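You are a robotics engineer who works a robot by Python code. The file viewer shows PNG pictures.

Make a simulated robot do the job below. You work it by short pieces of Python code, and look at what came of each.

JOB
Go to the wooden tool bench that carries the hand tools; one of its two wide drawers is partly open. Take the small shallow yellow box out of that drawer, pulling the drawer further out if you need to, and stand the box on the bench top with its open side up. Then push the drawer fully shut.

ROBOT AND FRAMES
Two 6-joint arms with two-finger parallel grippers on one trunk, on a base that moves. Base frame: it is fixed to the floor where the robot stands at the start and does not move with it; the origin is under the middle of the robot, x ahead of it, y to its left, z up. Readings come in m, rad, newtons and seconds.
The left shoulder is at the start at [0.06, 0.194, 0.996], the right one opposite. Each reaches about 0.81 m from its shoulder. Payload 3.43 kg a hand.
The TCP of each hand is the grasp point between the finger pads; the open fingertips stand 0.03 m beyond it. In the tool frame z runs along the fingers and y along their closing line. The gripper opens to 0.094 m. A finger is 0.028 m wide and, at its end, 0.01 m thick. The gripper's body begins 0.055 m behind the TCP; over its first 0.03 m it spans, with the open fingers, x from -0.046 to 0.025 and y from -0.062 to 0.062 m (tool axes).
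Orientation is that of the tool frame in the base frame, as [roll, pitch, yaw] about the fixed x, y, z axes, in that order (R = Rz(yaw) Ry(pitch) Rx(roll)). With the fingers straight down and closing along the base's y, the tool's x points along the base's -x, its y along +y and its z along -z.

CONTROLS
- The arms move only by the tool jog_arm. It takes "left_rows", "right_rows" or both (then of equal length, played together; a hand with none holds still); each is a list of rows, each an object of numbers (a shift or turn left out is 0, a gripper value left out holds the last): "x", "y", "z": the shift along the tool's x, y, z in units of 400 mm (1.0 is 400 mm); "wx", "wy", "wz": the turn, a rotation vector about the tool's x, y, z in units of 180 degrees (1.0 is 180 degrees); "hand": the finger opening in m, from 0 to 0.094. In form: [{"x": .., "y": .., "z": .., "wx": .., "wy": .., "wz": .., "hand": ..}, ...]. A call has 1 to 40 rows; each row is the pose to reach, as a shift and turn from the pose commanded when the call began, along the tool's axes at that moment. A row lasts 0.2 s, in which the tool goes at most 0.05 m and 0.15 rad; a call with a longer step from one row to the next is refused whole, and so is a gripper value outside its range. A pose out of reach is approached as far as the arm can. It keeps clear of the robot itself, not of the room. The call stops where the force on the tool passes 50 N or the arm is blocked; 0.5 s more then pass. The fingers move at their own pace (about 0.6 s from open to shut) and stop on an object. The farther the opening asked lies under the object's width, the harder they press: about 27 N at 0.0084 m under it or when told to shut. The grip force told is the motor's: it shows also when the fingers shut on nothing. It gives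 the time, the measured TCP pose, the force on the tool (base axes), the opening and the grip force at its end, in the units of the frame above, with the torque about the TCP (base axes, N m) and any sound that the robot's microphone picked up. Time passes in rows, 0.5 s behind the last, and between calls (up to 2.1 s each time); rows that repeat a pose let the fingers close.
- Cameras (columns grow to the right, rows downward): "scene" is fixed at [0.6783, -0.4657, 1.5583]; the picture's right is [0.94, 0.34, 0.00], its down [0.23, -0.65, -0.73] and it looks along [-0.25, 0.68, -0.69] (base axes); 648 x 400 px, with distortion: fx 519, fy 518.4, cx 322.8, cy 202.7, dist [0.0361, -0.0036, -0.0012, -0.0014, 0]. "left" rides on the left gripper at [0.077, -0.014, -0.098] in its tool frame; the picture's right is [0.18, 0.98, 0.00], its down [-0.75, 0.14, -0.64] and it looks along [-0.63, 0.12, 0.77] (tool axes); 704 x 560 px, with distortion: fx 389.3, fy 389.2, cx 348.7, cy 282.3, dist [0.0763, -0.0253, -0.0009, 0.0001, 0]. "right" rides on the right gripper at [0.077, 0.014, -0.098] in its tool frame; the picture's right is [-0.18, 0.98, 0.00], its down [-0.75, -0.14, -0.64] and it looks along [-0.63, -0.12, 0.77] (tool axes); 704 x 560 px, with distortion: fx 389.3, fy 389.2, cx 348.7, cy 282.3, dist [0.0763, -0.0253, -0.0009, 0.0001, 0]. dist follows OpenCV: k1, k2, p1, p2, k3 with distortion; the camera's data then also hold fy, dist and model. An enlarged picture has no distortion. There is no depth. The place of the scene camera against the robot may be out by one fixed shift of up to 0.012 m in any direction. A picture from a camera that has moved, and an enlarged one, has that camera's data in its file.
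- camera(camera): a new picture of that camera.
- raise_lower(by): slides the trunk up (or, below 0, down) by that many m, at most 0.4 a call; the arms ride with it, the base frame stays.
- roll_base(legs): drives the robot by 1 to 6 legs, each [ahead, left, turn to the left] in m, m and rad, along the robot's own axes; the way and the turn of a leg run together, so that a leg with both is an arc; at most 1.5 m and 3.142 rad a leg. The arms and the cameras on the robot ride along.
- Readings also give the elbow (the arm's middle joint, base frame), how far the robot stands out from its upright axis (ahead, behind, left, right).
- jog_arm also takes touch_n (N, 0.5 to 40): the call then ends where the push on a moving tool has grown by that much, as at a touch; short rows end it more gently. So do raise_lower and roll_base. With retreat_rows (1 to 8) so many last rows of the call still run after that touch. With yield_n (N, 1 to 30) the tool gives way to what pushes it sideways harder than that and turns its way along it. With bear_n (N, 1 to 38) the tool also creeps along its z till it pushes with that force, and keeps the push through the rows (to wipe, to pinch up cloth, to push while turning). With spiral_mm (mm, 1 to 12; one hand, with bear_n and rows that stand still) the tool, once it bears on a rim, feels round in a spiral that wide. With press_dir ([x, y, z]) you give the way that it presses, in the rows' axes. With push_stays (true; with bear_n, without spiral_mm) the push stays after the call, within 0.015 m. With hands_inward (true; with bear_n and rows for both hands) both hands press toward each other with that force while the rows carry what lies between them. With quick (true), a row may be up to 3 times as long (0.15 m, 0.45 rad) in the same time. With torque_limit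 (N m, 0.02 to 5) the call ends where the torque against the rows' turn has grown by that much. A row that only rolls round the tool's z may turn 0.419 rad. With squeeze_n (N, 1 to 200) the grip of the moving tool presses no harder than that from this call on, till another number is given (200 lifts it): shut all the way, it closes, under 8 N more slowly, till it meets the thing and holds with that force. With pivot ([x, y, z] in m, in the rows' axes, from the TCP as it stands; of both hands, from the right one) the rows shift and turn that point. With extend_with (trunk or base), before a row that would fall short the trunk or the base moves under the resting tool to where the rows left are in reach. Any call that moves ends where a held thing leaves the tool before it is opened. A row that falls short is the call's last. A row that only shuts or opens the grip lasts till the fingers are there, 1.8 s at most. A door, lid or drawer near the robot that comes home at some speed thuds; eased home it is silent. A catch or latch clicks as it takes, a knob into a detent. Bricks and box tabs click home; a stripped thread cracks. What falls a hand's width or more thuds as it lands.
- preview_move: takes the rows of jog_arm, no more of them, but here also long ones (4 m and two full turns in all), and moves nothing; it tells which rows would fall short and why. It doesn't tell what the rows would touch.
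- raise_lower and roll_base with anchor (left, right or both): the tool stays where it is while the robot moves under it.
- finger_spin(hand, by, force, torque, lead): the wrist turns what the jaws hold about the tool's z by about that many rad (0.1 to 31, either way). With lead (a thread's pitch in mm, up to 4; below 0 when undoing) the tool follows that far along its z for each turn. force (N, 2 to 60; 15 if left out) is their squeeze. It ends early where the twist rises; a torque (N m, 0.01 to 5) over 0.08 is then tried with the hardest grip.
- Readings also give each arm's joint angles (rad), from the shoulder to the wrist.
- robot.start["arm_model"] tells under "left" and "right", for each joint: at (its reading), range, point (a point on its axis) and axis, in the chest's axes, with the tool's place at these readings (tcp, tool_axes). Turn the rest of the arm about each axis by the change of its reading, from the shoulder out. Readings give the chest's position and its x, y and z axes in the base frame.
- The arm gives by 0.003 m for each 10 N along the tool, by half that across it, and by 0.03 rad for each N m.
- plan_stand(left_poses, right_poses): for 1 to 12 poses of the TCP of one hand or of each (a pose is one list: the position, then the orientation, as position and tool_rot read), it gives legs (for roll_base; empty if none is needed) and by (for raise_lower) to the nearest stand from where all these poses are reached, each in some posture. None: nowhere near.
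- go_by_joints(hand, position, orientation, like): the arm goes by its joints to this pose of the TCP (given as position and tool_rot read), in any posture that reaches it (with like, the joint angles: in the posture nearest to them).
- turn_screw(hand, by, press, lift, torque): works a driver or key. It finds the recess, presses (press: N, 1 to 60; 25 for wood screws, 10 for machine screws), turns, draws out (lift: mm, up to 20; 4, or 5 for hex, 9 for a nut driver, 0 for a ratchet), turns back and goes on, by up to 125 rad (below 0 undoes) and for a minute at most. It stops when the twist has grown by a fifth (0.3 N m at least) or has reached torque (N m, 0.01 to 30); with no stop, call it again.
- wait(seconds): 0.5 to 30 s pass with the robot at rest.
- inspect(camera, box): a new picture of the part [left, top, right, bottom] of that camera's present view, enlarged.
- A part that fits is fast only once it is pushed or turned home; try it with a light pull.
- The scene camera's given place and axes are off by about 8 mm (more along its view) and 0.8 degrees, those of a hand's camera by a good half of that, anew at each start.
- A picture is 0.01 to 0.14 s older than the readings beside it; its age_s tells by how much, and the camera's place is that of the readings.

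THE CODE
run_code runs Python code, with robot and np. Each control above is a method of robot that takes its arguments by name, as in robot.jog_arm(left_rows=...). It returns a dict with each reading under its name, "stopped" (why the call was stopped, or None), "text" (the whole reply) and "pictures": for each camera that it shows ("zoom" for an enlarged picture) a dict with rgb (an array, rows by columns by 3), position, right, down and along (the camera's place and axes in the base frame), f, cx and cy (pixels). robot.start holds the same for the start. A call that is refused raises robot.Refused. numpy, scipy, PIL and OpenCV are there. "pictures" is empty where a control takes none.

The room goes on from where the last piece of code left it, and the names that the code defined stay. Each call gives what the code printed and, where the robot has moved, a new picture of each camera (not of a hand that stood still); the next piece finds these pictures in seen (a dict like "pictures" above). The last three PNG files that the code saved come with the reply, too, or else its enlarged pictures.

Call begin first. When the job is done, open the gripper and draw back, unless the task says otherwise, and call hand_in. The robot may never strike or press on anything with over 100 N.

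Request:
begin()

```text
The code runs in /workdir/runs/start0.
time_s: 0.0
left_position: [0.3388, 0.3881, 1.0909]
left_tool_rot: [-3.142, -0.001, 3.141]
left_contact_force: [0.1, 0.4, -0.3]
left_ft_torque: [0.0, 0.02, 0.0]
left_gripper_width: 0.0938
left_grip_force: 0.1
left_joint angles: [0.278, -0.089, 0.0, 1.684, -0.339, 1.454, -0.253]
left_elbow: [0.0666, 0.3065, 1.2964]
right_position: [0.411, -0.284, 1.0934]
right_tool_rot: [-3.142, 0.0, -3.141]
right_contact_force: [-0.7, -0.1, -0.4]
right_ft_torque: [0.0, -0.02, 0.0]
right_gripper_width: 0.0942
right_grip_force: 0.1
right_joint angles: [-0.056, 0.105, 0.0, 1.58, -0.351, 1.484, 0.091]
right_elbow: [0.1323, -0.2948, 1.2926]
trunk travel left (down, up): [-0.425, 0.165]
robot x, y, heading: [0.0001, 0.0006, 0.0]
stands out: [0.457, 0.309, 0.45, 0.359]
chest position: [0.0008, 0.0, 0.9963]
chest axes: [[1.0, 0.0, 0.0], [0.0, 1.0, 0.0], [0.0, 0.0, 1.0]]
at 0 s; pictures: scene, right, left
```

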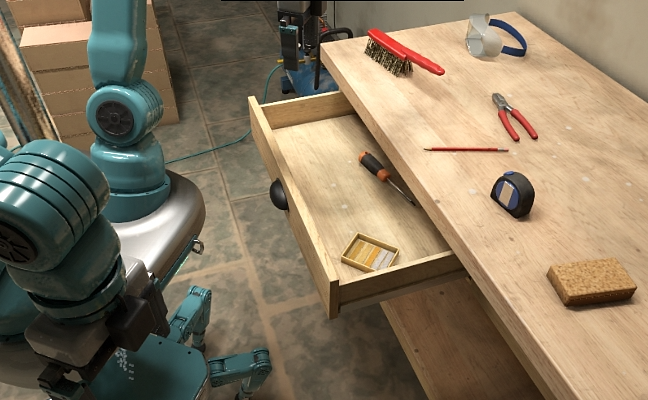

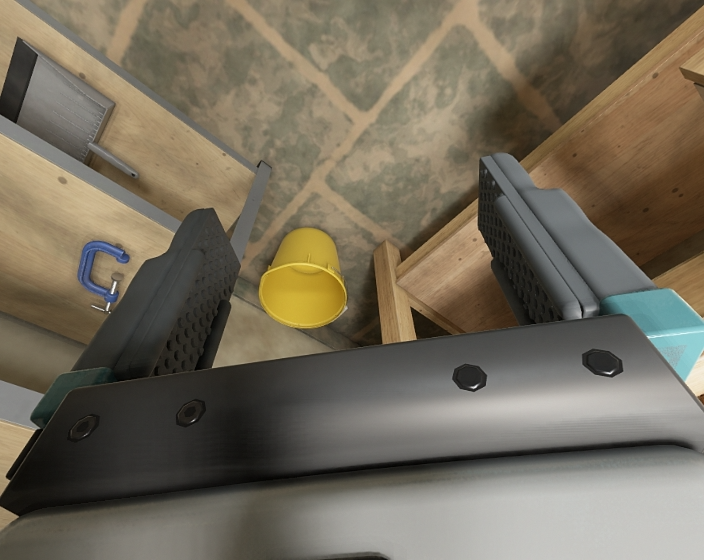

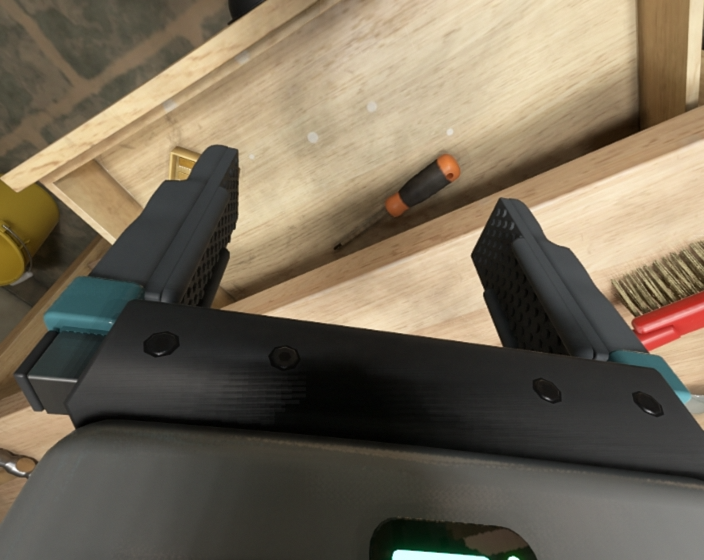

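```python
s=robot.start
print(s.keys())
for k,v in s.items():
    if k not in('pictures','text'): print(k,v)
for k,p in s['pictures'].items():
    print(k,{a:(b if a!='rgb' else b.shape) for a,b in p.items()})
r=robot.inspect(camera='scene',box=[310,200,440,300])
print(r['text'])
```

```text
dict_keys(['stopped', 'text', 'time_s', 'left_position', 'left_tool_rot', 'left_contact_force', 'left_ft_torque', 'left_gripper_width', 'left_grip_force', 'left_joint angles', 'left_elbow', 'right_position', 'right_tool_rot', 'right_contact_force', 'right_ft_torque', 'right_gripper_width', 'right_grip_force', 'right_joint angles', 'right_elbow', 'trunk travel left (down, up)', 'robot x, y, heading', 'stands out', 'chest position', 'chest axes', 'pictures', 'arm_model'])
stopped None
time_s 0.0
left_position [0.3388, 0.3881, 1.0909]
left_tool_rot [-3.142, -0.001, 3.141]
left_contact_force [0.1, 0.4, -0.3]
left_ft_torque [0.0, 0.02, 0.0]
left_gripper_width 0.0938
left_grip_force 0.1
left_joint angles [0.278, -0.089, 0.0, 1.684, -0.339, 1.454, -0.253]
left_elbow [0.0666, 0.3065, 1.2964]
right_position [0.411, -0.284, 1.0934]
right_tool_rot [-3.142, 0.0, -3.141]
right_contact_force [-0.7, -0.1, -0.4]
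right_ft_torque [0.0, -0.02, 0.0]
right_gripper_width 0.0942
right_grip_force 0.1
right_joint angles [-0.056, 0.105, 0.0, 1.58, -0.351, 1.484, 0.091]
right_elbow [0.1323, -0.2948, 1.2926]
trunk travel left (down, up) [-0.425, 0.165]
robot x, y, heading [0.0001, 0.0006, 0.0]
stands out [0.457, 0.309, 0.45, 0.359]
chest position [0.0008, 0.0, 0.9963]
chest axes [[1.0, 0.0, 0.0], [0.0, 1.0, 0.0], [0.0, 0.0, 1.0]]
arm_model {'left': {'at': [0.27716, -0.08919, 0.0, 1.68477, -0.3379, 1.45299, -0.25325], 'range': [[-2.25147, 2.25147], [-1.46608, 2.05949], [0.0, 0.0], [0.03491, 2.56563], [-2.86234, 2.86234], [-2.00713, 2.00713], [-3.00197, 3.00197]], 'point': [[0.06, 0.1408, -0.1468], [0.06, 0.1943, 0.0], [0.0518, 0.2248, 0.0902], [0.0662, 0.3059, 0.3004], [0.1536, 0.3405, 0.3227], [0.3376, 0.388, 0.3003], [0.3377, 0.388, 0.2303]], 'axis': [[0.0, 0.3429, 0.9394], [-0.2736, 0.9035, -0.3298], [0.0, 0.0, 0.0], [-0.2736, 0.9035, -0.3298], [-0.9616, -0.2484, 0.1171], [-0.2502, 0.9682, -0.0006], [-0.0006, 0.0005, 1.0]], 'slides': [False, False, False, False, False, False, False], 'tcp': [0.3378, 0.3879, 0.0953], 'tool_axes': [[-1.0, 0.0004, -0.0006], [0.0004, 1.0, -0.0005], [0.0006, -0.0005, -1.0]]}, 'right': {'at': [-0.05603, 0.10559, 0.0, 1.579, -0.35046, 1.48283, 0.09163], 'range': [[-2.25147, 2.25147], [-1.46608, 2.05949], [0.0, 0.0], [0.03491, 2.56563], [-2.86234, 2.86234], [-2.00713, 2.00713], [-3.00197, 3.00197]], 'point': [[0.06, -0.1408, -0.1468], [0.06, -0.1944, 0.0], [0.07, -0.2265, 0.0895], [0.1282, -0.2982, 0.2955], [0.2215, -0.3017, 0.3203], [0.4113, -0.2842, 0.3036], [0.4114, -0.2842, 0.2336]], 'axis': [[0.0, 0.3429, -0.9394], [-0.056, 0.9379, 0.3424], [0.0, 0.0, 0.0], [-0.056, 0.9379, 0.3424], [0.992, 0.0912, -0.0875], [-0.0915, 0.9958, 0.0003], [0.0002, 0.0003, -1.0]],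 'slides': [False, False, False, False, False, False, False], 'tcp': [0.4114, -0.2842, 0.0986], 'tool_axes': [[-1.0, -0.0001, -0.0002], [-0.0001, 1.0, 0.0003], [0.0002, 0.0003, -1.0]]}}
scene {'position': array([ 0.6783, -0.4657,  1.5583]), 'right': array([0.9413, 0.3375, 0.    ]), 'down': array([ 0.2317, -0.6462, -0.7272]), 'along': array([-0.2454,  0.6845, -0.6864]), 'f': 519.0, 'cx': 322.8, 'cy': 202.7, 'fy': 518.4, 'dist': array([ 0.0361, -0.0036, -0.0012, -0.0014,  0.    ]), 'model': 'radial', 'age_s': 0.043, 'rgb': (400, 648, 3)}
right {'position': array([ 0.3357, -0.2704,  1.1921]), 'right': array([1.827e-01, 9.832e-01, 6.000e-04]), 'down': array([ 0.7534, -0.1404,  0.6424]), 'along': array([ 0.6317, -0.1168, -0.7663]), 'f': 389.3, 'cx': 348.7, 'cy': 282.3, 'fy': 389.2, 'dist': array([ 0.0763, -0.0253, -0.0009,  0.0001,  0.    ]), 'model': 'radial', 'age_s': 0.039, 'rgb': (560, 704, 3)}
left {'position': array([0.2601, 0.3738, 1.1895]), 'right': array([-0.1846,  0.9828, -0.0011]), 'down': array([0.7532, 0.1421, 0.6422]), 'along': array([ 0.6313,  0.1178, -0.7665]), 'f': 389.3, 'cx': 348.7, 'cy': 282.3, 'fy': 389.2, 'dist': array([ 0.0763, -0.0253, -0.0009,  0.0001,  0.    ]), 'model': 'radial', 'age_s': 0.045, 'rgb': (560, 704, 3)}
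3.98 times; it has an f, cx and cy of its own
at 0 s; pictures: 002_zoom.png
```

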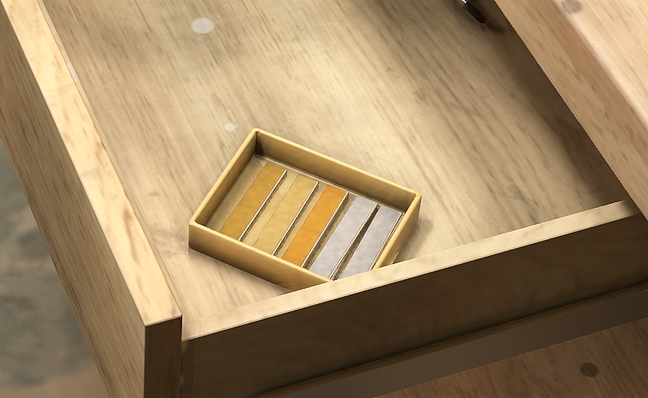

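```python
import cv2
from PIL import Image
from scipy.spatial.transform import Rotation as Rot
np.set_printoptions(precision=4,suppress=True)
def ray(p,u,v):
    fy=p.get('fy',p['f'])
    K=np.array([[p['f'],0,p['cx']],[0,fy,p['cy']],[0,0,1.]])
    d=p.get('dist',None)
    if d is not None:
        x,y=cv2.undistortPoints(np.array([[[u,v]]],float),K,np.array(d,float))[0,0]
    else:
        x,y=(u-p['cx'])/p['f'],(v-p['cy'])/fy
    w=x*np.array(p['right'])+y*np.array(p['down'])+np.array(p['along'])
    return np.array(p['position']),w/np.linalg.norm(w)
def onz(p,u,v,z):
    o,w=ray(p,u,v); return o+w*(z-o[2])/w[2]
def tri(*obs):
    A=np.zeros((3,3));b=np.zeros(3);rs=[]
    for p,u,v in obs:
        o,w=ray(p,u,v);M=np.eye(3)-np.outer(w,w);A+=M;b+=M@o;rs.append((o,M))
    X=np.linalg.solve(A,b)
    return X,[round(float(np.linalg.norm(M@(X-o))),4) for o,M in rs]
def proj(p,X):
    X=np.atleast_2d(np.array(X,float))-np.array(p['position'])
    c=np.stack([X@p['right'],X@p['down'],X@p['along']],1)
    K=np.array([[p['f'],0,p['cx']],[0,p.get('fy',p['f']),p['cy']],[0,0,1.]])
    d=p.get('dist',None)
    return cv2.projectPoints(c,np.zeros(3),np.zeros(3),K,np.array(d if d is not None else [0]*5,float))[0][:,0]
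def crop(p,box,k,name):
    l,t,r,b=box
    im=Image.fromarray(p['rgb']).crop(box).resize(((r-l)*k,(b-t)*k),Image.BICUBIC)
    im.save(name)
S0=s['pictures']['scene'];L0=s['pictures']['left'];R0=s['pictures']['right']
crop(S0,(0,0,648,400),2,'a.png')
crop(L0,(0,0,704,400),2,'b.png')
```

```text
at 0 s; pictures: a.png, b.png
```

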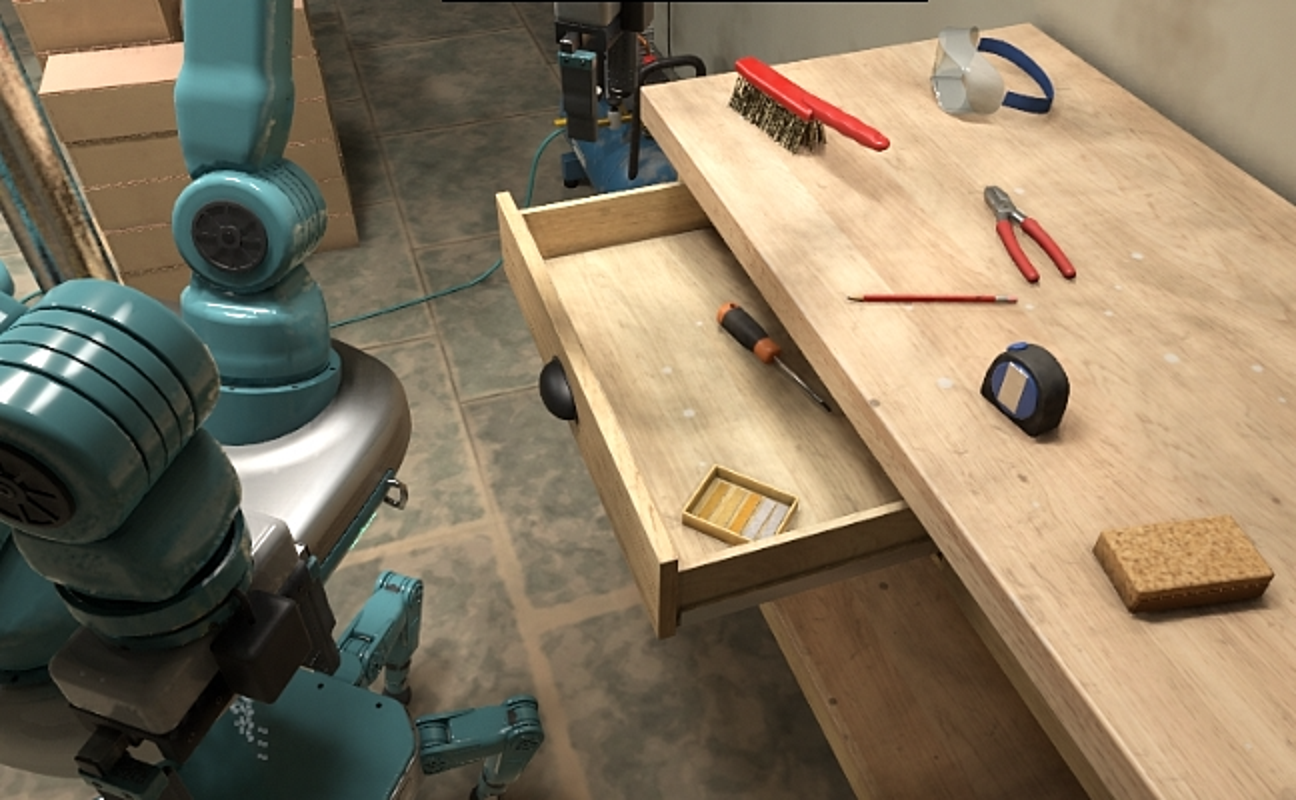

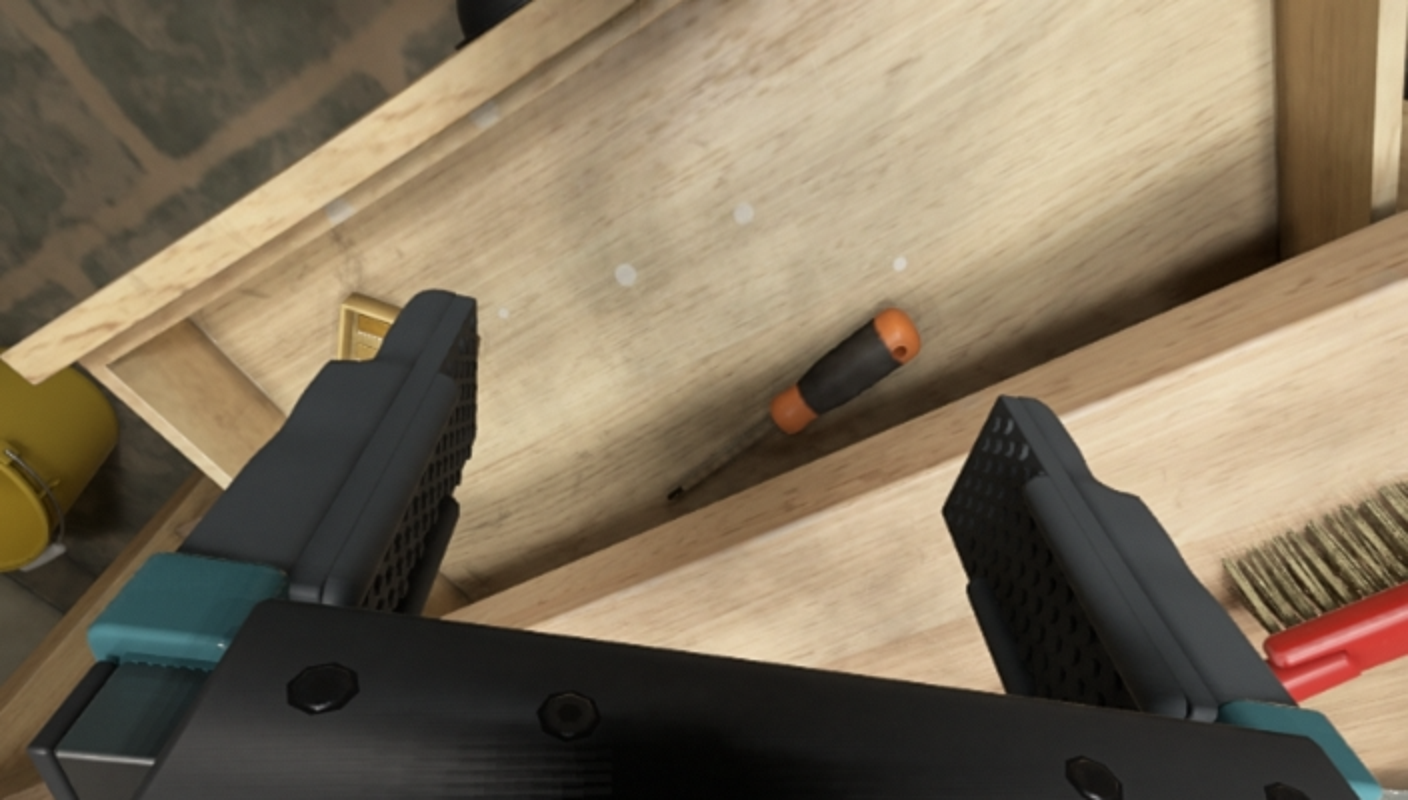

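```python
def h(u): return u/2-0.25
for n,a,b in [('dot1',(688,413),(625,274)),('dot2',(668,370),(743,213)),('dot3',(699,323),(899,263)),('tip',(829,410),(672,495)),('front in',(677,560),(35,383)),('front out',(660,563),(0,355)),('box corner',(716,465),(352,293)),('side top',(681,571),(100,365))]:
    print(n,tri((S0,h(a[0]),h(a[1])),(L0,h(b[0]),h(b[1]))))
```

```text
dot1 (array([0.4307, 0.363 , 0.731 ]), [0.0018, 0.0018])
dot2 (array([0.3855, 0.4229, 0.7338]), [0.0022, 0.0022])
dot3 (array([0.3947, 0.5154, 0.7379]), [0.0026, 0.0026])
tip (array([0.581 , 0.4169, 0.7326]), [0.005, 0.005])
front in (array([0.508 , 0.0863, 0.8243]), [0.0016, 0.0016])
front out (array([0.4948, 0.0768, 0.8256]), [0.002, 0.002])
box corner (array([0.4756, 0.2346, 0.7782]), [0.0271, 0.0271])
side top (array([0.5093, 0.0985, 0.7945]), [0.0007, 0.0007])
at 0 s; pictures: none, as the robot has not moved
```

```python
for n,a,z in [('front out R',(660,563),.825),('front in R',(677,560),.825),('front out L',(496,193),.825),('front in L',(509,192),.825),('knob',(555,388),.77),
 ('box c1',(716,465),.75),('box c2',(799,498),.75),('box c3',(683,513),.75),('side R back',(905,502),.80),('side R front',(681,566),.80),('side L front',(521,210),.80),('side L back',(680,183),.8)]:
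    print(n,onz(S0,h(a[0]),h(a[1]),z))
for z in (.86,.88,.90):
    print(z,[onz(S0,h(a[0]),h(a[1]),z) for a in [(641,88),(1030,24),(1143,795),(875,402)]], [onz(L0,h(a[0]),h(a[1]),z) for a in [(620,610),(1400,280)]])
```

```text
front out R [0.4963 0.0785 0.825 ]
front in R [0.5095 0.0868 0.825 ]
front out L [0.0939 0.582  0.825 ]
front in L [0.1088 0.5901 0.825 ]
knob [0.29   0.3135 0.77  ]
box c1 [0.4909 0.2788 0.75  ]
box c2 [0.5855 0.2628 0.75  ]
box c3 [0.4788 0.2027 0.75  ]
side R back [0.6889 0.2473 0.8   ]
side R front [0.5093 0.1003 0.8   ]
side L front [0.1232 0.5911 0.8   ]
side L back [0.3004 0.7267 0.8   ]
0.86 [array([0.1962, 0.8577, 0.86  ]), array([0.7038, 1.2649, 0.86  ]), array([ 0.8879, -0.0247,  0.86  ]), array([0.6386, 0.3118, 0.86  ])] [array([0.5732, 0.3863, 0.86  ]), array([0.3298, 0.6775, 0.86  ])]
0.88 [array([0.21  , 0.8198, 0.88  ]), array([0.7031, 1.2154, 0.88  ]), array([ 0.8819, -0.0373,  0.88  ]), array([0.6398, 0.2895, 0.88  ])] [array([0.5542, 0.3856, 0.88  ]), array([0.3256, 0.6591, 0.88  ])]
0.9 [array([0.2238, 0.7819, 0.9   ]), array([0.7024, 1.1658, 0.9   ]), array([ 0.8759, -0.0499,  0.9   ]), array([0.6409, 0.2673, 0.9   ])] [array([0.5352, 0.3848, 0.9   ]), array([0.3213, 0.6407, 0.9   ])]
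at 0 s; pictures: none, as the robot has not moved
```

```python
st=dict(s)
def upd(r):
    for k,v in r.items():
        if k not in('pictures',): st[k]=v
    return r
def pose(hand='left'):
    return np.array(st[hand+'_position'],float),Rot.from_euler('xyz',st[hand+'_tool_rot'])
def mkrows(hand,way,step=0.035,rstep=0.11,grip=None,hold=0):
    p0,R0_=pose(hand);rows=[];pp,RR=p0,R0_
    for p,R in way:
        p=pp if p is None else np.array(p,float); R=RR if R is None else R
        dr=(RR.inv()*R).as_rotvec()
        n=max(1,int(np.ceil(max(np.linalg.norm(p-pp)/step,np.linalg.norm(dr)/rstep))))
        for i in range(1,n+1):
            a=i/n;q=pp+(p-pp)*a;Q=RR*Rot.from_rotvec(dr*a)
            d=R0_.inv().apply(q-p0)/0.4;w=(R0_.inv()*Q).as_rotvec()/np.pi
            row=dict(x=float(d[0]),y=float(d[1]),z=float(d[2]),wx=float(w[0]),wy=float(w[1]),wz=float(w[2]))
            if grip is not None: row['hand']=grip
            rows.append(row)
        pp,RR=p,R
    rows+= [dict(rows[-1]) for _ in range(hold)]
    return rows
def show(r,hand='left'):
    print('stopped',r['stopped'],'|',*[f"{k[len(hand)+1:]}={r.get(k)}" for k in (hand+'_position',hand+'_tool_rot',hand+'_contact_force',hand+'_ft_torque',hand+'_gripper_width',hand+'_grip_force',hand+'_elbow')])
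    for k in r:
        if 'sound' in k: print(k,r[k])
def move(hand,way,step=0.035,rstep=0.11,grip=None,hold=0,**kw):
    rows=mkrows(hand,way,step,rstep,grip,hold)
    r=upd(robot.jog_arm(**{hand+'_rows':rows},**kw));show(r,hand);return r
def prev(hand,way,**k):
    r=robot.preview_move(**{hand+'_rows':mkrows(hand,way,**k)});print(r['text']);return r
def Rdown(ydeg):
    a=np.radians(ydeg);y=np.array([np.cos(a),np.sin(a),0]);z=np.array([0,0,-1.]);return Rot.from_matrix(np.stack([np.cross(y,z),y,z],1))
way=[((0.49,0.235,0.99),Rdown(81))]
prev('left',way+[((0.532,0.233,0.99),None),((0.532,0.233,0.766),None)])
r=move('left',way);print(r['text'])
```

```text
every row is in reach
stopped None | position=[0.4916, 0.2335, 0.9887] tool_rot=[-3.138, -0.004, 2.983] contact_force=[0.0, 0.8, 0.4] ft_torque=[-0.01, -0.03, -0.01] gripper_width=0.0938 grip_force=0.0 elbow=[0.2212, 0.2773, 1.2608]
time_s: 1.9
left_position: [0.4916, 0.2335, 0.9887]
left_tool_rot: [-3.138, -0.004, 2.983]
left_contact_force: [0.0, 0.8, 0.4]
left_ft_torque: [-0.01, -0.03, -0.01]
left_gripper_width: 0.0938
left_grip_force: 0.0
left_joint angles: [-0.072, 0.415, 0.0, 1.56, -0.37, 1.22, 0.054]
left_elbow: [0.2212, 0.2773, 1.2608]
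right_position: [0.4107, -0.2838, 1.0936]
right_tool_rot: [-3.142, 0.0, -3.141]
right_contact_force: [0.2, 0.1, 0.5]
right_ft_torque: [-0.01, 0.0, -0.03]
right_gripper_width: 0.0942
right_grip_force: 0.0
right_joint angles: [-0.056, 0.105, 0.0, 1.58, -0.351, 1.484, 0.093]
right_elbow: [0.1323, -0.2948, 1.2926]
left joints allow a turn about the tool's z of: [2.967, -2.967]
trunk travel left (down, up): [-0.425, 0.165]
robot x, y, heading: [0.0001, 0.0006, 0.0]
stands out: [0.539, 0.309, 0.355, 0.359]
chest position: [0.0005, 0.0002, 0.9963]
chest axes: [[1.0, 0.0001, 0.0003], [-0.0001, 1.0, -0.0002], [-0.0003, 0.0002, 1.0]]
at 2 s; pictures: scene, left
```

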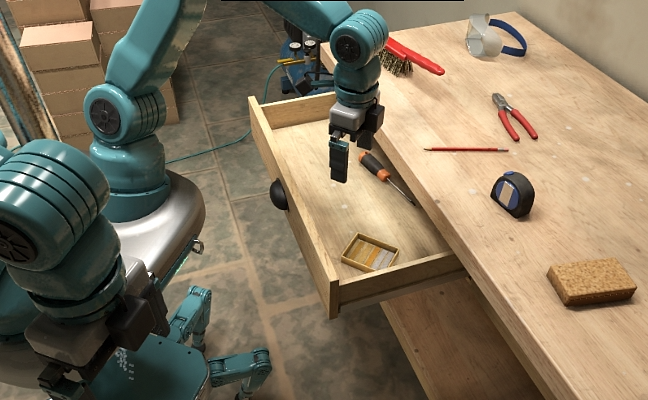

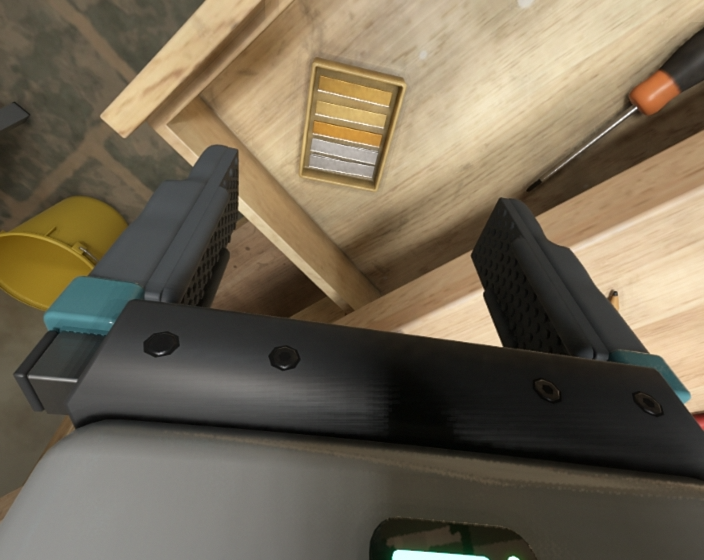

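```python
L1=seen['left'];S1=seen['scene']
Z1=robot.inspect(camera='left',box=[265,45,445,205])['pictures']['zoom']
Z2=robot.inspect(camera='scene',box=[320,215,420,285])['pictures']['zoom']
Z3=robot.inspect(camera='scene',box=[270,60,470,200])['pictures']['zoom']
for z in (Z1,Z2,Z3): print(z['rgb'].shape,z['f'],z['cx'],z['cy'],z.get('dist'))
```

```text
(563, 704, 3) 1416.2 329.3 842.0 None
(398, 648, 3) 2948.8 55.9 -70.2 None
(398, 648, 3) 1477.8 189.7 405.3 None
at 2 s; pictures: 006_zoom.png, 007_zoom.png, 008_zoom.png
```

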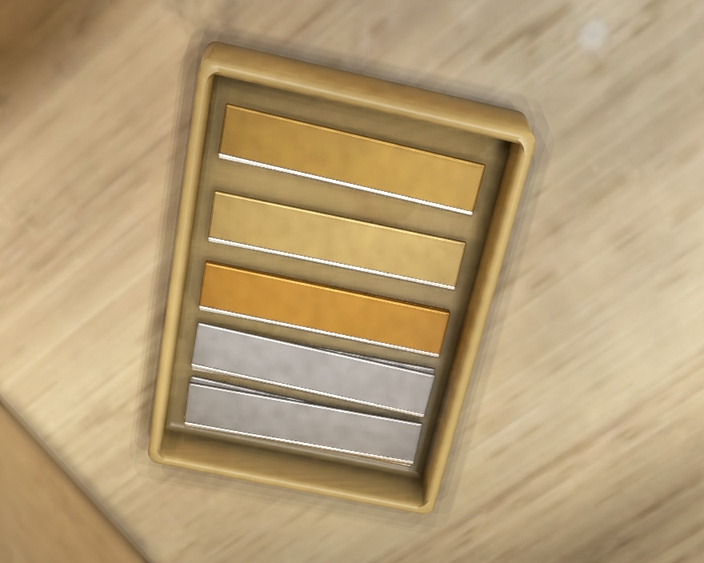

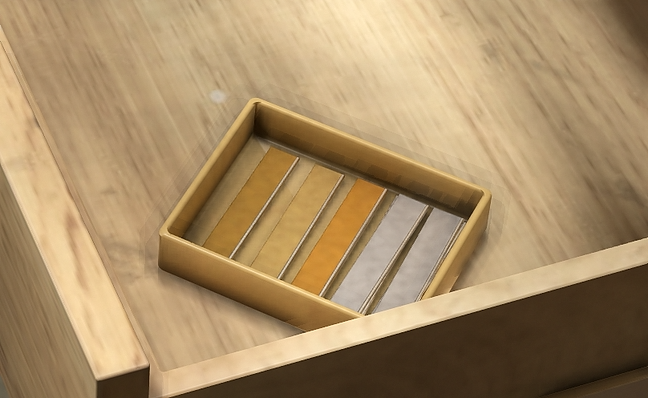

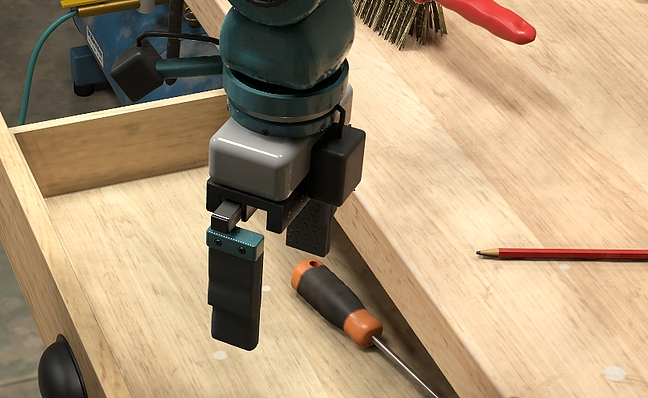

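```python
for n,a,b in [('c3',(201,65),(160,233)),('c1',(533,135),(254,98)),('c2',(432,512),(491,192)),('dot',(593,35),(217,96))]:
    print(n,tri((Z1,*a),(Z2,*b)))
print('dot1 L0/L1',tri((L0,h(625),h(274)),(L1,526,2)),tri((L0,h(504),h(313)),(Z1,593,35)))
print('front corner',tri((L0,h(35),h(383)),(L1,123,137)))
for z in (.745,.75,.755):
    C=np.array([onz(Z1,*a,z) for a in [(201,65),(533,135),(432,512),(149,459)]]);print(z,C,C.mean(0),[np.linalg.norm(C[i]-C[(i+1)%4]).round(4) for i in range(4)],[np.degrees(np.arctan2(*(C[(i+1)%4]-C[i])[1::-1])).round(1) for i in range(4)])
```

```text
c3 (array([0.4784, 0.204 , 0.7494]), [0.0003, 0.0003])
c1 (array([0.4905, 0.2763, 0.7519]), [0.0008, 0.0008])
c2 (array([0.5838, 0.2625, 0.7477]), [0.0026, 0.0026])
dot (array([0.4734, 0.289 , 0.7346]), [0.0001, 0.0001])
dot1 L0/L1 (array([0.4394, 0.3635, 0.7109]), [0.0034, 0.0034]) (array([0.4758, 0.2916, 0.7121]), [0.0018, 0.0018])
front corner (array([0.5155, 0.0767, 0.8115]), [0.001, 0.001])
0.745 [[0.4795 0.2037 0.745 ]
 [0.4913 0.2768 0.745 ]
 [0.5828 0.2612 0.745 ]
 [0.5701 0.1877 0.745 ]] [0.5309 0.2324 0.745 ] [np.float64(0.074), np.float64(0.0928), np.float64(0.0746), np.float64(0.092)] [np.float64(80.8), np.float64(-9.7), np.float64(-99.8), np.float64(170.0)]
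0.75 [[0.4786 0.2041 0.75  ]
 [0.4902 0.2762 0.75  ]
 [0.5803 0.2608 0.75  ]
 [0.5678 0.1883 0.75  ]] [0.5292 0.2323 0.75  ] [np.float64(0.073), np.float64(0.0914), np.float64(0.0735), np.float64(0.0907)] [np.float64(80.8), np.float64(-9.7), np.float64(-99.8), np.float64(170.0)]
0.755 [[0.4776 0.2045 0.755 ]
 [0.489  0.2755 0.755 ]
 [0.5778 0.2603 0.755 ]
 [0.5655 0.189  0.755 ]] [0.5275 0.2323 0.755 ] [np.float64(0.0719), np.float64(0.09), np.float64(0.0724), np.float64(0.0893)] [np.float64(80.8), np.float64(-9.7), np.float64(-99.8), np.float64(170.0)]
at 2 s; pictures: none, as the robot has not moved
```

```python
r=move('left',[((0.529,0.232,0.95),Rdown(80.4)),((0.529,0.232,0.88),None)],step=0.025,hold=2)
P2=robot.camera(camera='left');L2=P2['pictures']['left'];print(P2['text'])
crop(L2,(200,0,560,300),3,'a.png')
```

```text
stopped None | position=[0.5283, 0.2329, 0.8806] tool_rot=[3.138, 0.01, 2.978] contact_force=[0.3, -0.5, 0.1] ft_torque=[-0.02, -0.01, -0.01] gripper_width=0.0938 grip_force=0.0 elbow=[0.2792, 0.2755, 1.2169]
taken
at 4 s; pictures: scene, left, a.png
```

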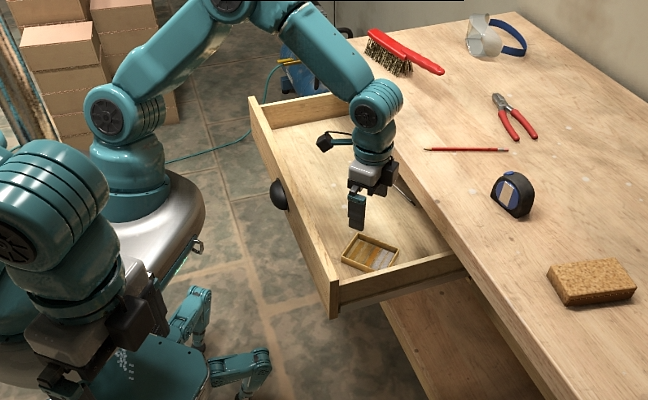

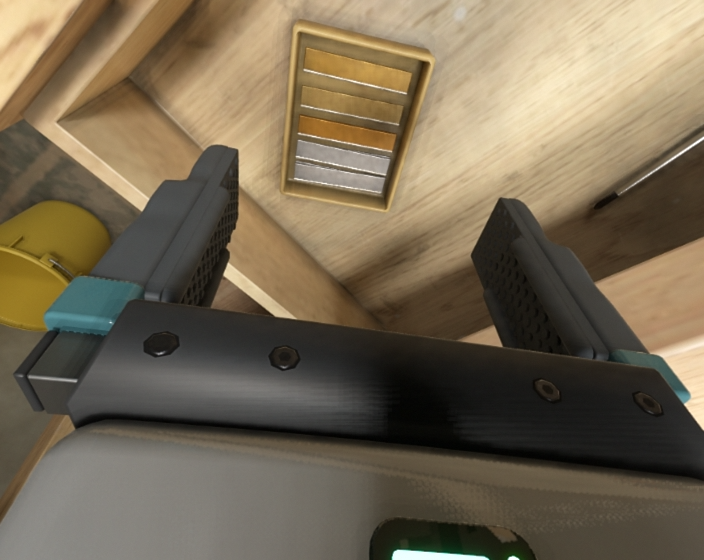

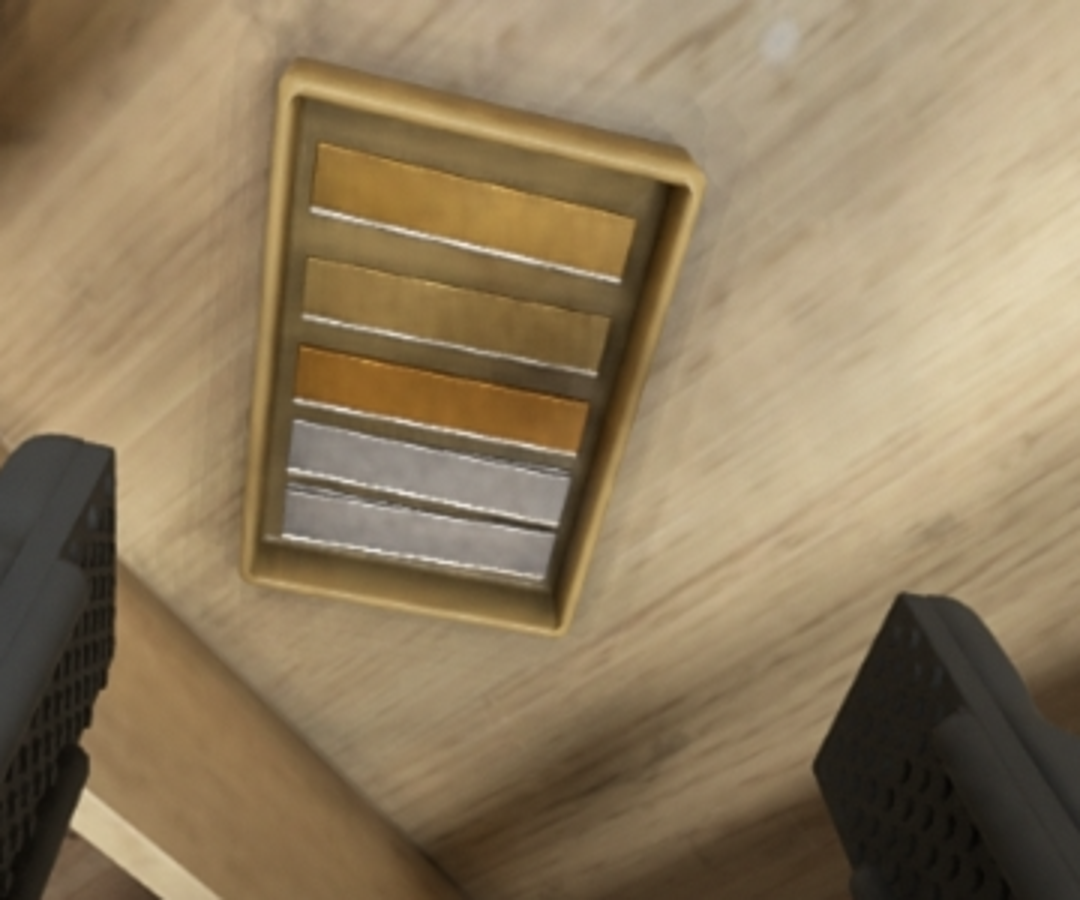

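```python
def c3x(u,v,l=200,t=0,k=3): return (l+(u+.5)/k-.5,t+(v+.5)/k-.5)
A1=[(201,65),(533,135),(432,512),(149,459)];A2=[c3x(*a) for a in [(281,80),(706,176),(566,636),(242,581)]]
for a,b in zip(A1,A2): print(tri((Z1,*a),(L2,*b)))
print('dot',tri((Z1,593,35),(L2,*c3x(779,42))),tri((Z2,217,96),(L2,*c3x(779,42))),tri((L0,h(504),h(313)),(L2,*c3x(779,42))))
for z in (.73,.74,.75,.76):
    C=np.array([onz(L2,*a,z) for a in A2]);C1=np.array([onz(Z1,*a,z) for a in A1]);print(z,C.mean(0),C1.mean(0),[np.linalg.norm(C[i]-C[(i+1)%4]).round(4) for i in range(4)],[np.linalg.norm(C1[i]-C1[(i+1)%4]).round(4) for i in range(4)],[np.degrees(np.arctan2(*(C[(i+1)%4]-C[i])[1::-1])).round(1) for i in range(4)])
p,R=pose()
tips=[p+R.apply([x,y,0.03]) for x in(-.014,.014) for y in (-.047,.047,-0.057)]
print(proj(L2,tips))
Z4=robot.inspect(camera='scene',box=[310,180,430,280])['pictures']['zoom'];print(proj(Z4,tips))
print(L2['position'],L2['along'],p+R.apply([.077,-.014,-.098]))
```

```text
(array([0.4861, 0.2013, 0.7107]), [0.0003, 0.0003])
(array([0.4926, 0.2776, 0.7437]), [0.0011, 0.0011])
(array([0.5775, 0.2605, 0.7554]), [0.0002, 0.0002])
(array([0.5753, 0.1874, 0.7358]), [0.0013, 0.0013])
dot (array([0.4774, 0.2929, 0.7147]), [0.0009, 0.0009]) (array([0.4748, 0.2879, 0.7366]), [0.001, 0.001]) (array([0.4763, 0.2922, 0.7127]), [0.0027, 0.0027])
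0.73 [0.5377 0.234  0.73  ] [0.5361 0.2324 0.73  ] [np.float64(0.0783), np.float64(0.0973), np.float64(0.0777), np.float64(0.0974)] [np.float64(0.0773), np.float64(0.0968), np.float64(0.0779), np.float64(0.096)] [np.float64(80.4), np.float64(-10.1), np.float64(-99.5), np.float64(170.3)]
0.74 [0.5341 0.2339 0.74  ] [0.5327 0.2324 0.74  ] [np.float64(0.0751), np.float64(0.0934), np.float64(0.0745), np.float64(0.0935)] [np.float64(0.0751), np.float64(0.0941), np.float64(0.0757), np.float64(0.0933)] [np.float64(80.4), np.float64(-10.1), np.float64(-99.5), np.float64(170.3)]
0.75 [0.5305 0.2338 0.75  ] [0.5292 0.2323 0.75  ] [np.float64(0.072), np.float64(0.0895), np.float64(0.0714), np.float64(0.0896)] [np.float64(0.073), np.float64(0.0914), np.float64(0.0735), np.float64(0.0907)] [np.float64(80.4), np.float64(-10.1), np.float64(-99.5), np.float64(170.3)]
0.76 [0.5269 0.2337 0.76  ] [0.5257 0.2323 0.76  ] [np.float64(0.0688), np.float64(0.0856), np.float64(0.0683), np.float64(0.0856)] [np.float64(0.0708), np.float64(0.0887), np.float64(0.0713), np.float64(0.088)] [np.float64(80.4), np.float64(-10.1), np.float64(-99.5), np.float64(170.3)]
[[220.9152 236.3765]
 [451.218  271.4677]
 [193.8679 232.1581]
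 [218.5177 168.1493]
 [478.066  213.0103]
 [187.6854 162.4623]]
[[316.4294 221.1285]
 [397.9172  99.6324]
 [307.1658 234.9402]
 [262.877  200.4534]
 [346.6475  81.3293]
 [253.3603 213.9864]]
[0.4486 0.232  0.9783] [ 0.6476  0.0143 -0.7619] [0.449  0.2314 0.9778]
at 4 s; pictures: 012_zoom.png
```

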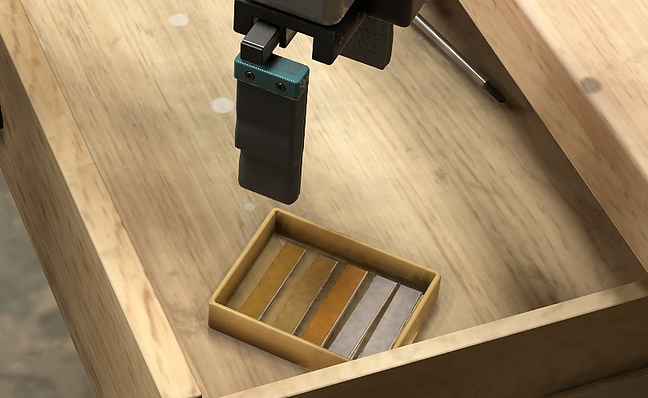

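```python
Z5=robot.inspect(camera='left',box=[150,130,300,320])['pictures']['zoom']
Z6=robot.inspect(camera='left',box=[440,170,600,370])['pictures']['zoom']
print(proj(Z5,tips),proj(Z6,tips))
```

```text
[[ 336.9     314.1451]
 [1021.7608  418.1876]
 [ 258.191   302.1878]
 [ 331.7884  113.3717]
 [1099.754   245.1013]
 [ 242.6638   98.0842]] [[-484.211   186.4442]
 [ 165.47    285.1422]
 [-558.877   175.1011]
 [-489.0601   -4.0159]
 [ 239.4568  120.947 ]
 [-573.6065  -18.5182]]
at 4 s; pictures: 013_zoom.png, 014_zoom.png
```

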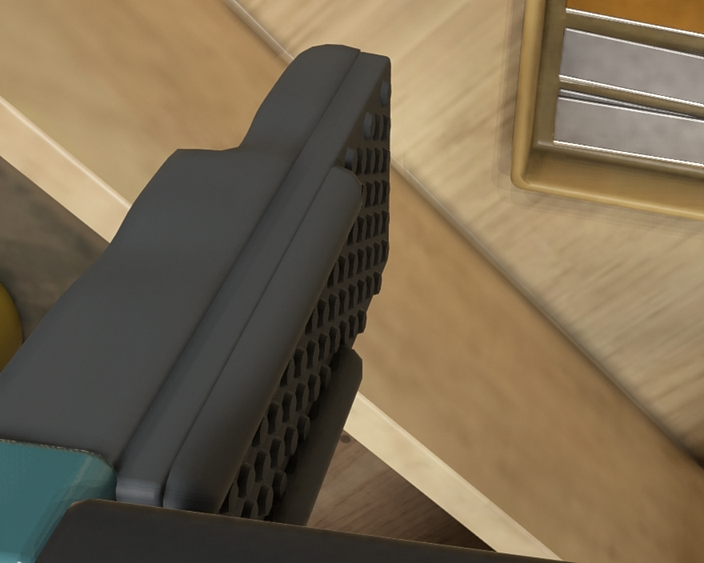

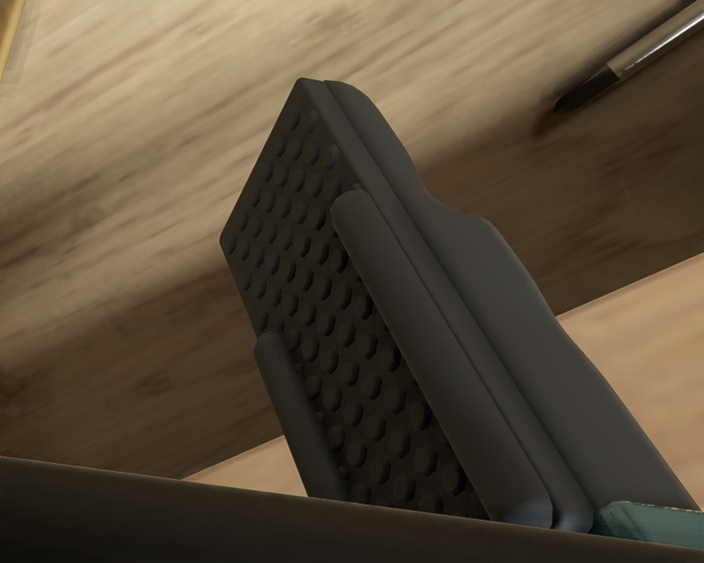

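```python
from scipy.optimize import least_squares
def corr(p,e):
    q=dict(p);M=np.stack([p['right'],p['down'],p['along']],1)
    M2=M@Rot.from_rotvec(e[3:6]).as_matrix()
    q['position']=np.array(p['position'])+M@e[:3];q['right'],q['down'],q['along']=M2.T;return q
p2,R2=pose()
T=lambda x,y:p2+R2.apply([x,y,0.03])
fixed=[('L',Z5,(390,57),T(.0135,-.0469),4),('L',Z5,(389,255),T(-.0135,-.0469),8),('L',Z6,(300,77),T(.0135,.0469),4),('L',Z6,(219,241),T(-.0135,.0469),4),
       ('S',Z4,(239,186),T(.014,-.056),3),('S',Z4,(295,206),T(-.014,-.056),3)]
def H(a): return (h(a[0]),h(a[1]))
pts={'c3':[('L',Z1,A1[0],3),('L',L2,A2[0],1),('S',Z2,(160,233),3)],
 'c1':[('L',Z1,A1[1],3),('L',L2,A2[1],1),('S',Z2,(254,98),3)],
 'c2':[('L',Z1,A1[2],3),('L',L2,A2[2],1),('S',Z2,(491,192),3)],
 'c4':[('L',Z1,A1[3],3),('L',L2,A2[3],1)],
 'dot':[('L',Z1,(593,35),2),('L',L2,c3x(779,42),.8),('S',Z2,(217,96),2),('L',L0,H((504,313)),.8)],
 'dot1':[('S',S0,H((688,413)),.7),('L',L0,H((625,274)),.8),('L',L1,(526,2),1.2)],
 'dot2':[('S',S0,H((668,370)),.7),('L',L0,H((743,213)),.8)],
 'dot3':[('S',S0,H((699,323)),.7),('L',L0,H((899,263)),.8)],
 'tip':[('S',Z4,(503,101),3),('L',L0,H((669,497)),1.5),('L',Z6,(553,108),5),('L',L1,(527,189),1.5)],
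 'fc':[('S',Z2,(148,366),4),('L',L0,H((35,383)),1),('L',L1,(123,137),1)]}
names=list(pts)
X0=np.array([tri(*[(o[1],*o[2]) for o in pts[n]])[0] for n in names])
def res(x):
    E={'L':x[:6],'S':x[6:12]};X=x[12:].reshape(-1,3);o=[]
    for c,p,uv,P,sg in fixed:o+=list((proj(corr(p,E[c]),P)[0]-uv)/sg)
    for n,P in zip(names,X):
        for c,p,uv,sg in pts[n]:o+=list((proj(corr(p,E[c]),P)[0]-uv)/sg)
    o+=list(x[:3]/.004)+list(x[3:6]/.007)+list(x[6:9]/.009)+list(x[9:12]/.012)
    o+=list((X[:4,2]-X[:4,2].mean())/.0007)+list((X[4:8,2]-X[4:8,2].mean())/.0007)
    return np.array(o)
sol=least_squares(res,np.r_[np.zeros(12),X0.ravel()],x_scale=.01)
EL,ES=sol.x[:6],sol.x[6:12];print(EL,ES,sol.cost);print(sol.fun.round(1))
XX=dict(zip(names,sol.x[12:].reshape(-1,3)))
for n in names:print(n,XX[n])
C=np.array([XX[n] for n in names[:4]]);print(C.mean(0),[np.linalg.norm(C[i]-C[(i+1)%4]).round(4) for i in range(4)],[np.degrees(np.arctan2(*(C[(i+1)%4]-C[i])[1::-1])).round(1) for i in range(4)])
```

```text
[-0.0081  0.0046  0.0013 -0.0106  0.0055 -0.0031] [-0.0044 -0.003   0.0034 -0.0175  0.0123  0.0016] 19.45401458927145
[ 0.6  0.4  0.1  0.6 -0.8 -0.2 -0.5 -0.3 -0.1 -1.  -0.8 -0.7  0.8 -0.3
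 -0.5  0.1  0.2  0.5  1.   0.4 -0.8 -0.2 -0.4 -0.3  0.4  0.3 -0.4  0.
 -0.3 -0.1  0.9  0.4 -0.7 -0.3  0.9  0.2 -0.5 -0.3  0.3  0.4 -0.4 -0.1
  1.6  0.6 -0.2  1.7 -0.1 -2.  -0.4  0.   0.   0.2  0.1 -0.2 -0.1 -0.
 -0.2  0.3 -0.1 -0.1 -0.  -0.3  0.3  0.6 -0.1  0.2 -1.6 -0.2  1.3  0.
 -2.   1.2  0.3 -1.5  0.8 -0.4 -0.5 -0.3  0.4 -1.5  1.   0.1  0.3 -0.1
 -0.1 -0.   0.2 -0.1 -0.  -0. ]
c3 [0.4899 0.1968 0.7369]
c1 [0.5022 0.2726 0.7366]
c2 [0.5973 0.2567 0.7366]
c4 [0.5846 0.1808 0.7367]
dot [0.4851 0.2863 0.7164]
dot1 [0.4482 0.3575 0.7162]
dot2 [0.3998 0.4196 0.7162]
dot3 [0.4097 0.5172 0.7162]
tip [0.6    0.41   0.7209]
fc [0.5213 0.0763 0.8224]
[0.5435 0.2267 0.7367] [np.float64(0.0767), np.float64(0.0964), np.float64(0.0769), np.float64(0.096)] [np.float64(80.8), np.float64(-9.5), np.float64(-99.5), np.float64(170.4)]
at 4 s; pictures: none, as the robot has not moved
```

```python
cL=lambda p:corr(p,EL);cS=lambda p:corr(p,ES)
ang=np.radians(38.8);nn=np.array([np.cos(ang),np.sin(ang),0]);tt=np.array([-np.sin(ang),np.cos(ang),0])
def nt(P): return np.array([P@nn,P@tt,P[2]])
def W(n,t,z): return n*nn+t*tt+np.array([0,0,z])
print('box',nt(C.mean(0)),[nt(c) for c in C])
P,e=tri((cL(L0),h(105),h(365)),(cL(L1),165,125),(cL(L2),56,122),(cS(Z2),160,372));print('side inner top',nt(P),e)
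print('side floor edge',[nt(onz(cL(L2),*a,.716)) for a in [(128,78),(240,190),(355,298)]])
for n,a,z in [('front out R',(660,563),.82),('front in R',(677,560),.82),('front out L',(496,193),.82),('front in L',(509,192),.82),('side R back',(905,502),P[2]),('side R front',(681,566),P[2])]:
    print(n,nt(onz(cS(S0),*H(a),z)))
for z in (.85,.86,.87,.88):
    print(z,[nt(onz(cS(S0),*H(a),z)) for a in [(641,88),(1143,795)]], [nt(onz(cL(L0),*H(a),z)) for a in [(620,610),(1400,280)]])
print('pencil tip',tri((cS(Z3),477,253),(cL(L1),614,289)))
Z7=robot.inspect(camera='scene',box=[240,150,330,240])['pictures']['zoom']
```

```text
box [ 0.5656 -0.1638  0.7367] [array([ 0.5052, -0.1536,  0.7369]), array([ 0.5622, -0.1023,  0.7366]), array([ 0.6263, -0.1742,  0.7366]), array([ 0.5689, -0.2254,  0.7367])]
side inner top [ 0.4654 -0.2525  0.7962] [0.0007, 0.0012, 0.0008, 0.0007]
side floor edge [array([ 0.4664, -0.2547,  0.716 ]), array([ 0.5561, -0.2568,  0.716 ]), array([ 0.6958, -0.2548,  0.716 ])]
front out R [ 0.4381 -0.2636  0.82  ]
front in R [ 0.4534 -0.2655  0.82  ]
front out L [0.443  0.3577 0.82  ]
front in L [0.4593 0.3547 0.82  ]
side R back [ 0.6919 -0.2565  0.7962]
side R front [ 0.4615 -0.2564  0.7962]
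0.85 [array([0.6923, 0.5063, 0.85  ]), array([ 0.6808, -0.5858,  0.85  ])] [array([ 0.7054, -0.0754,  0.85  ]), array([0.6945, 0.3209, 0.85  ])]
0.86 [array([0.6858, 0.4881, 0.86  ]), array([ 0.6745, -0.5885,  0.86  ])] [array([ 0.6975, -0.0697,  0.86  ]), array([0.6869, 0.315 , 0.86  ])]
0.87 [array([0.6794, 0.4699, 0.87  ]), array([ 0.6682, -0.5913,  0.87  ])] [array([ 0.6897, -0.064 ,  0.87  ]), array([0.6794, 0.3091, 0.87  ])]
0.88 [array([0.6729, 0.4517, 0.88  ]), array([ 0.6619, -0.5941,  0.88  ])] [array([ 0.6818, -0.0583,  0.88  ]), array([0.6719, 0.3032, 0.88  ])]
pencil tip (array([0.596 , 0.4148, 0.8792]), [0.0015, 0.0015])
at 4 s; pictures: 015_zoom.png
```

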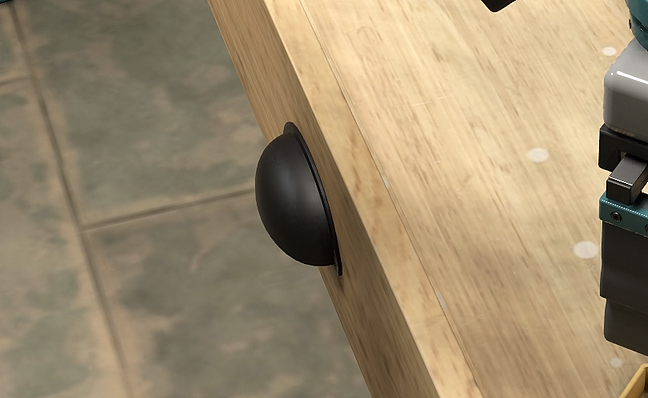

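```python
Rg=Rdown(80.5);cb=C.mean(0)
r=move('left',[((cb[0],cb[1],0.87),Rg),((cb[0],cb[1],0.785),None)],step=0.015,hold=2,touch_n=6)
L3=robot.camera(camera='left')['pictures']['left']
print(proj(cL(L3),C))
Z8=robot.inspect(camera='scene',box=[300,170,440,300])['pictures']['zoom']
```

```text
stopped None | position=[0.5416, 0.2282, 0.7847] tool_rot=[-3.141, 0.001, 2.978] contact_force=[-0.2, 0.0, -0.1] ft_torque=[0.01, 0.04, 0.01] gripper_width=0.0938 grip_force=0.1 elbow=[0.3223, 0.2719, 1.1635]
[[288.8415  29.284 ]
 [514.9263  78.1223]
 [424.0241 287.2962]
 [271.0073 264.5863]]
at 8 s; pictures: scene, left, 018_zoom.png
```

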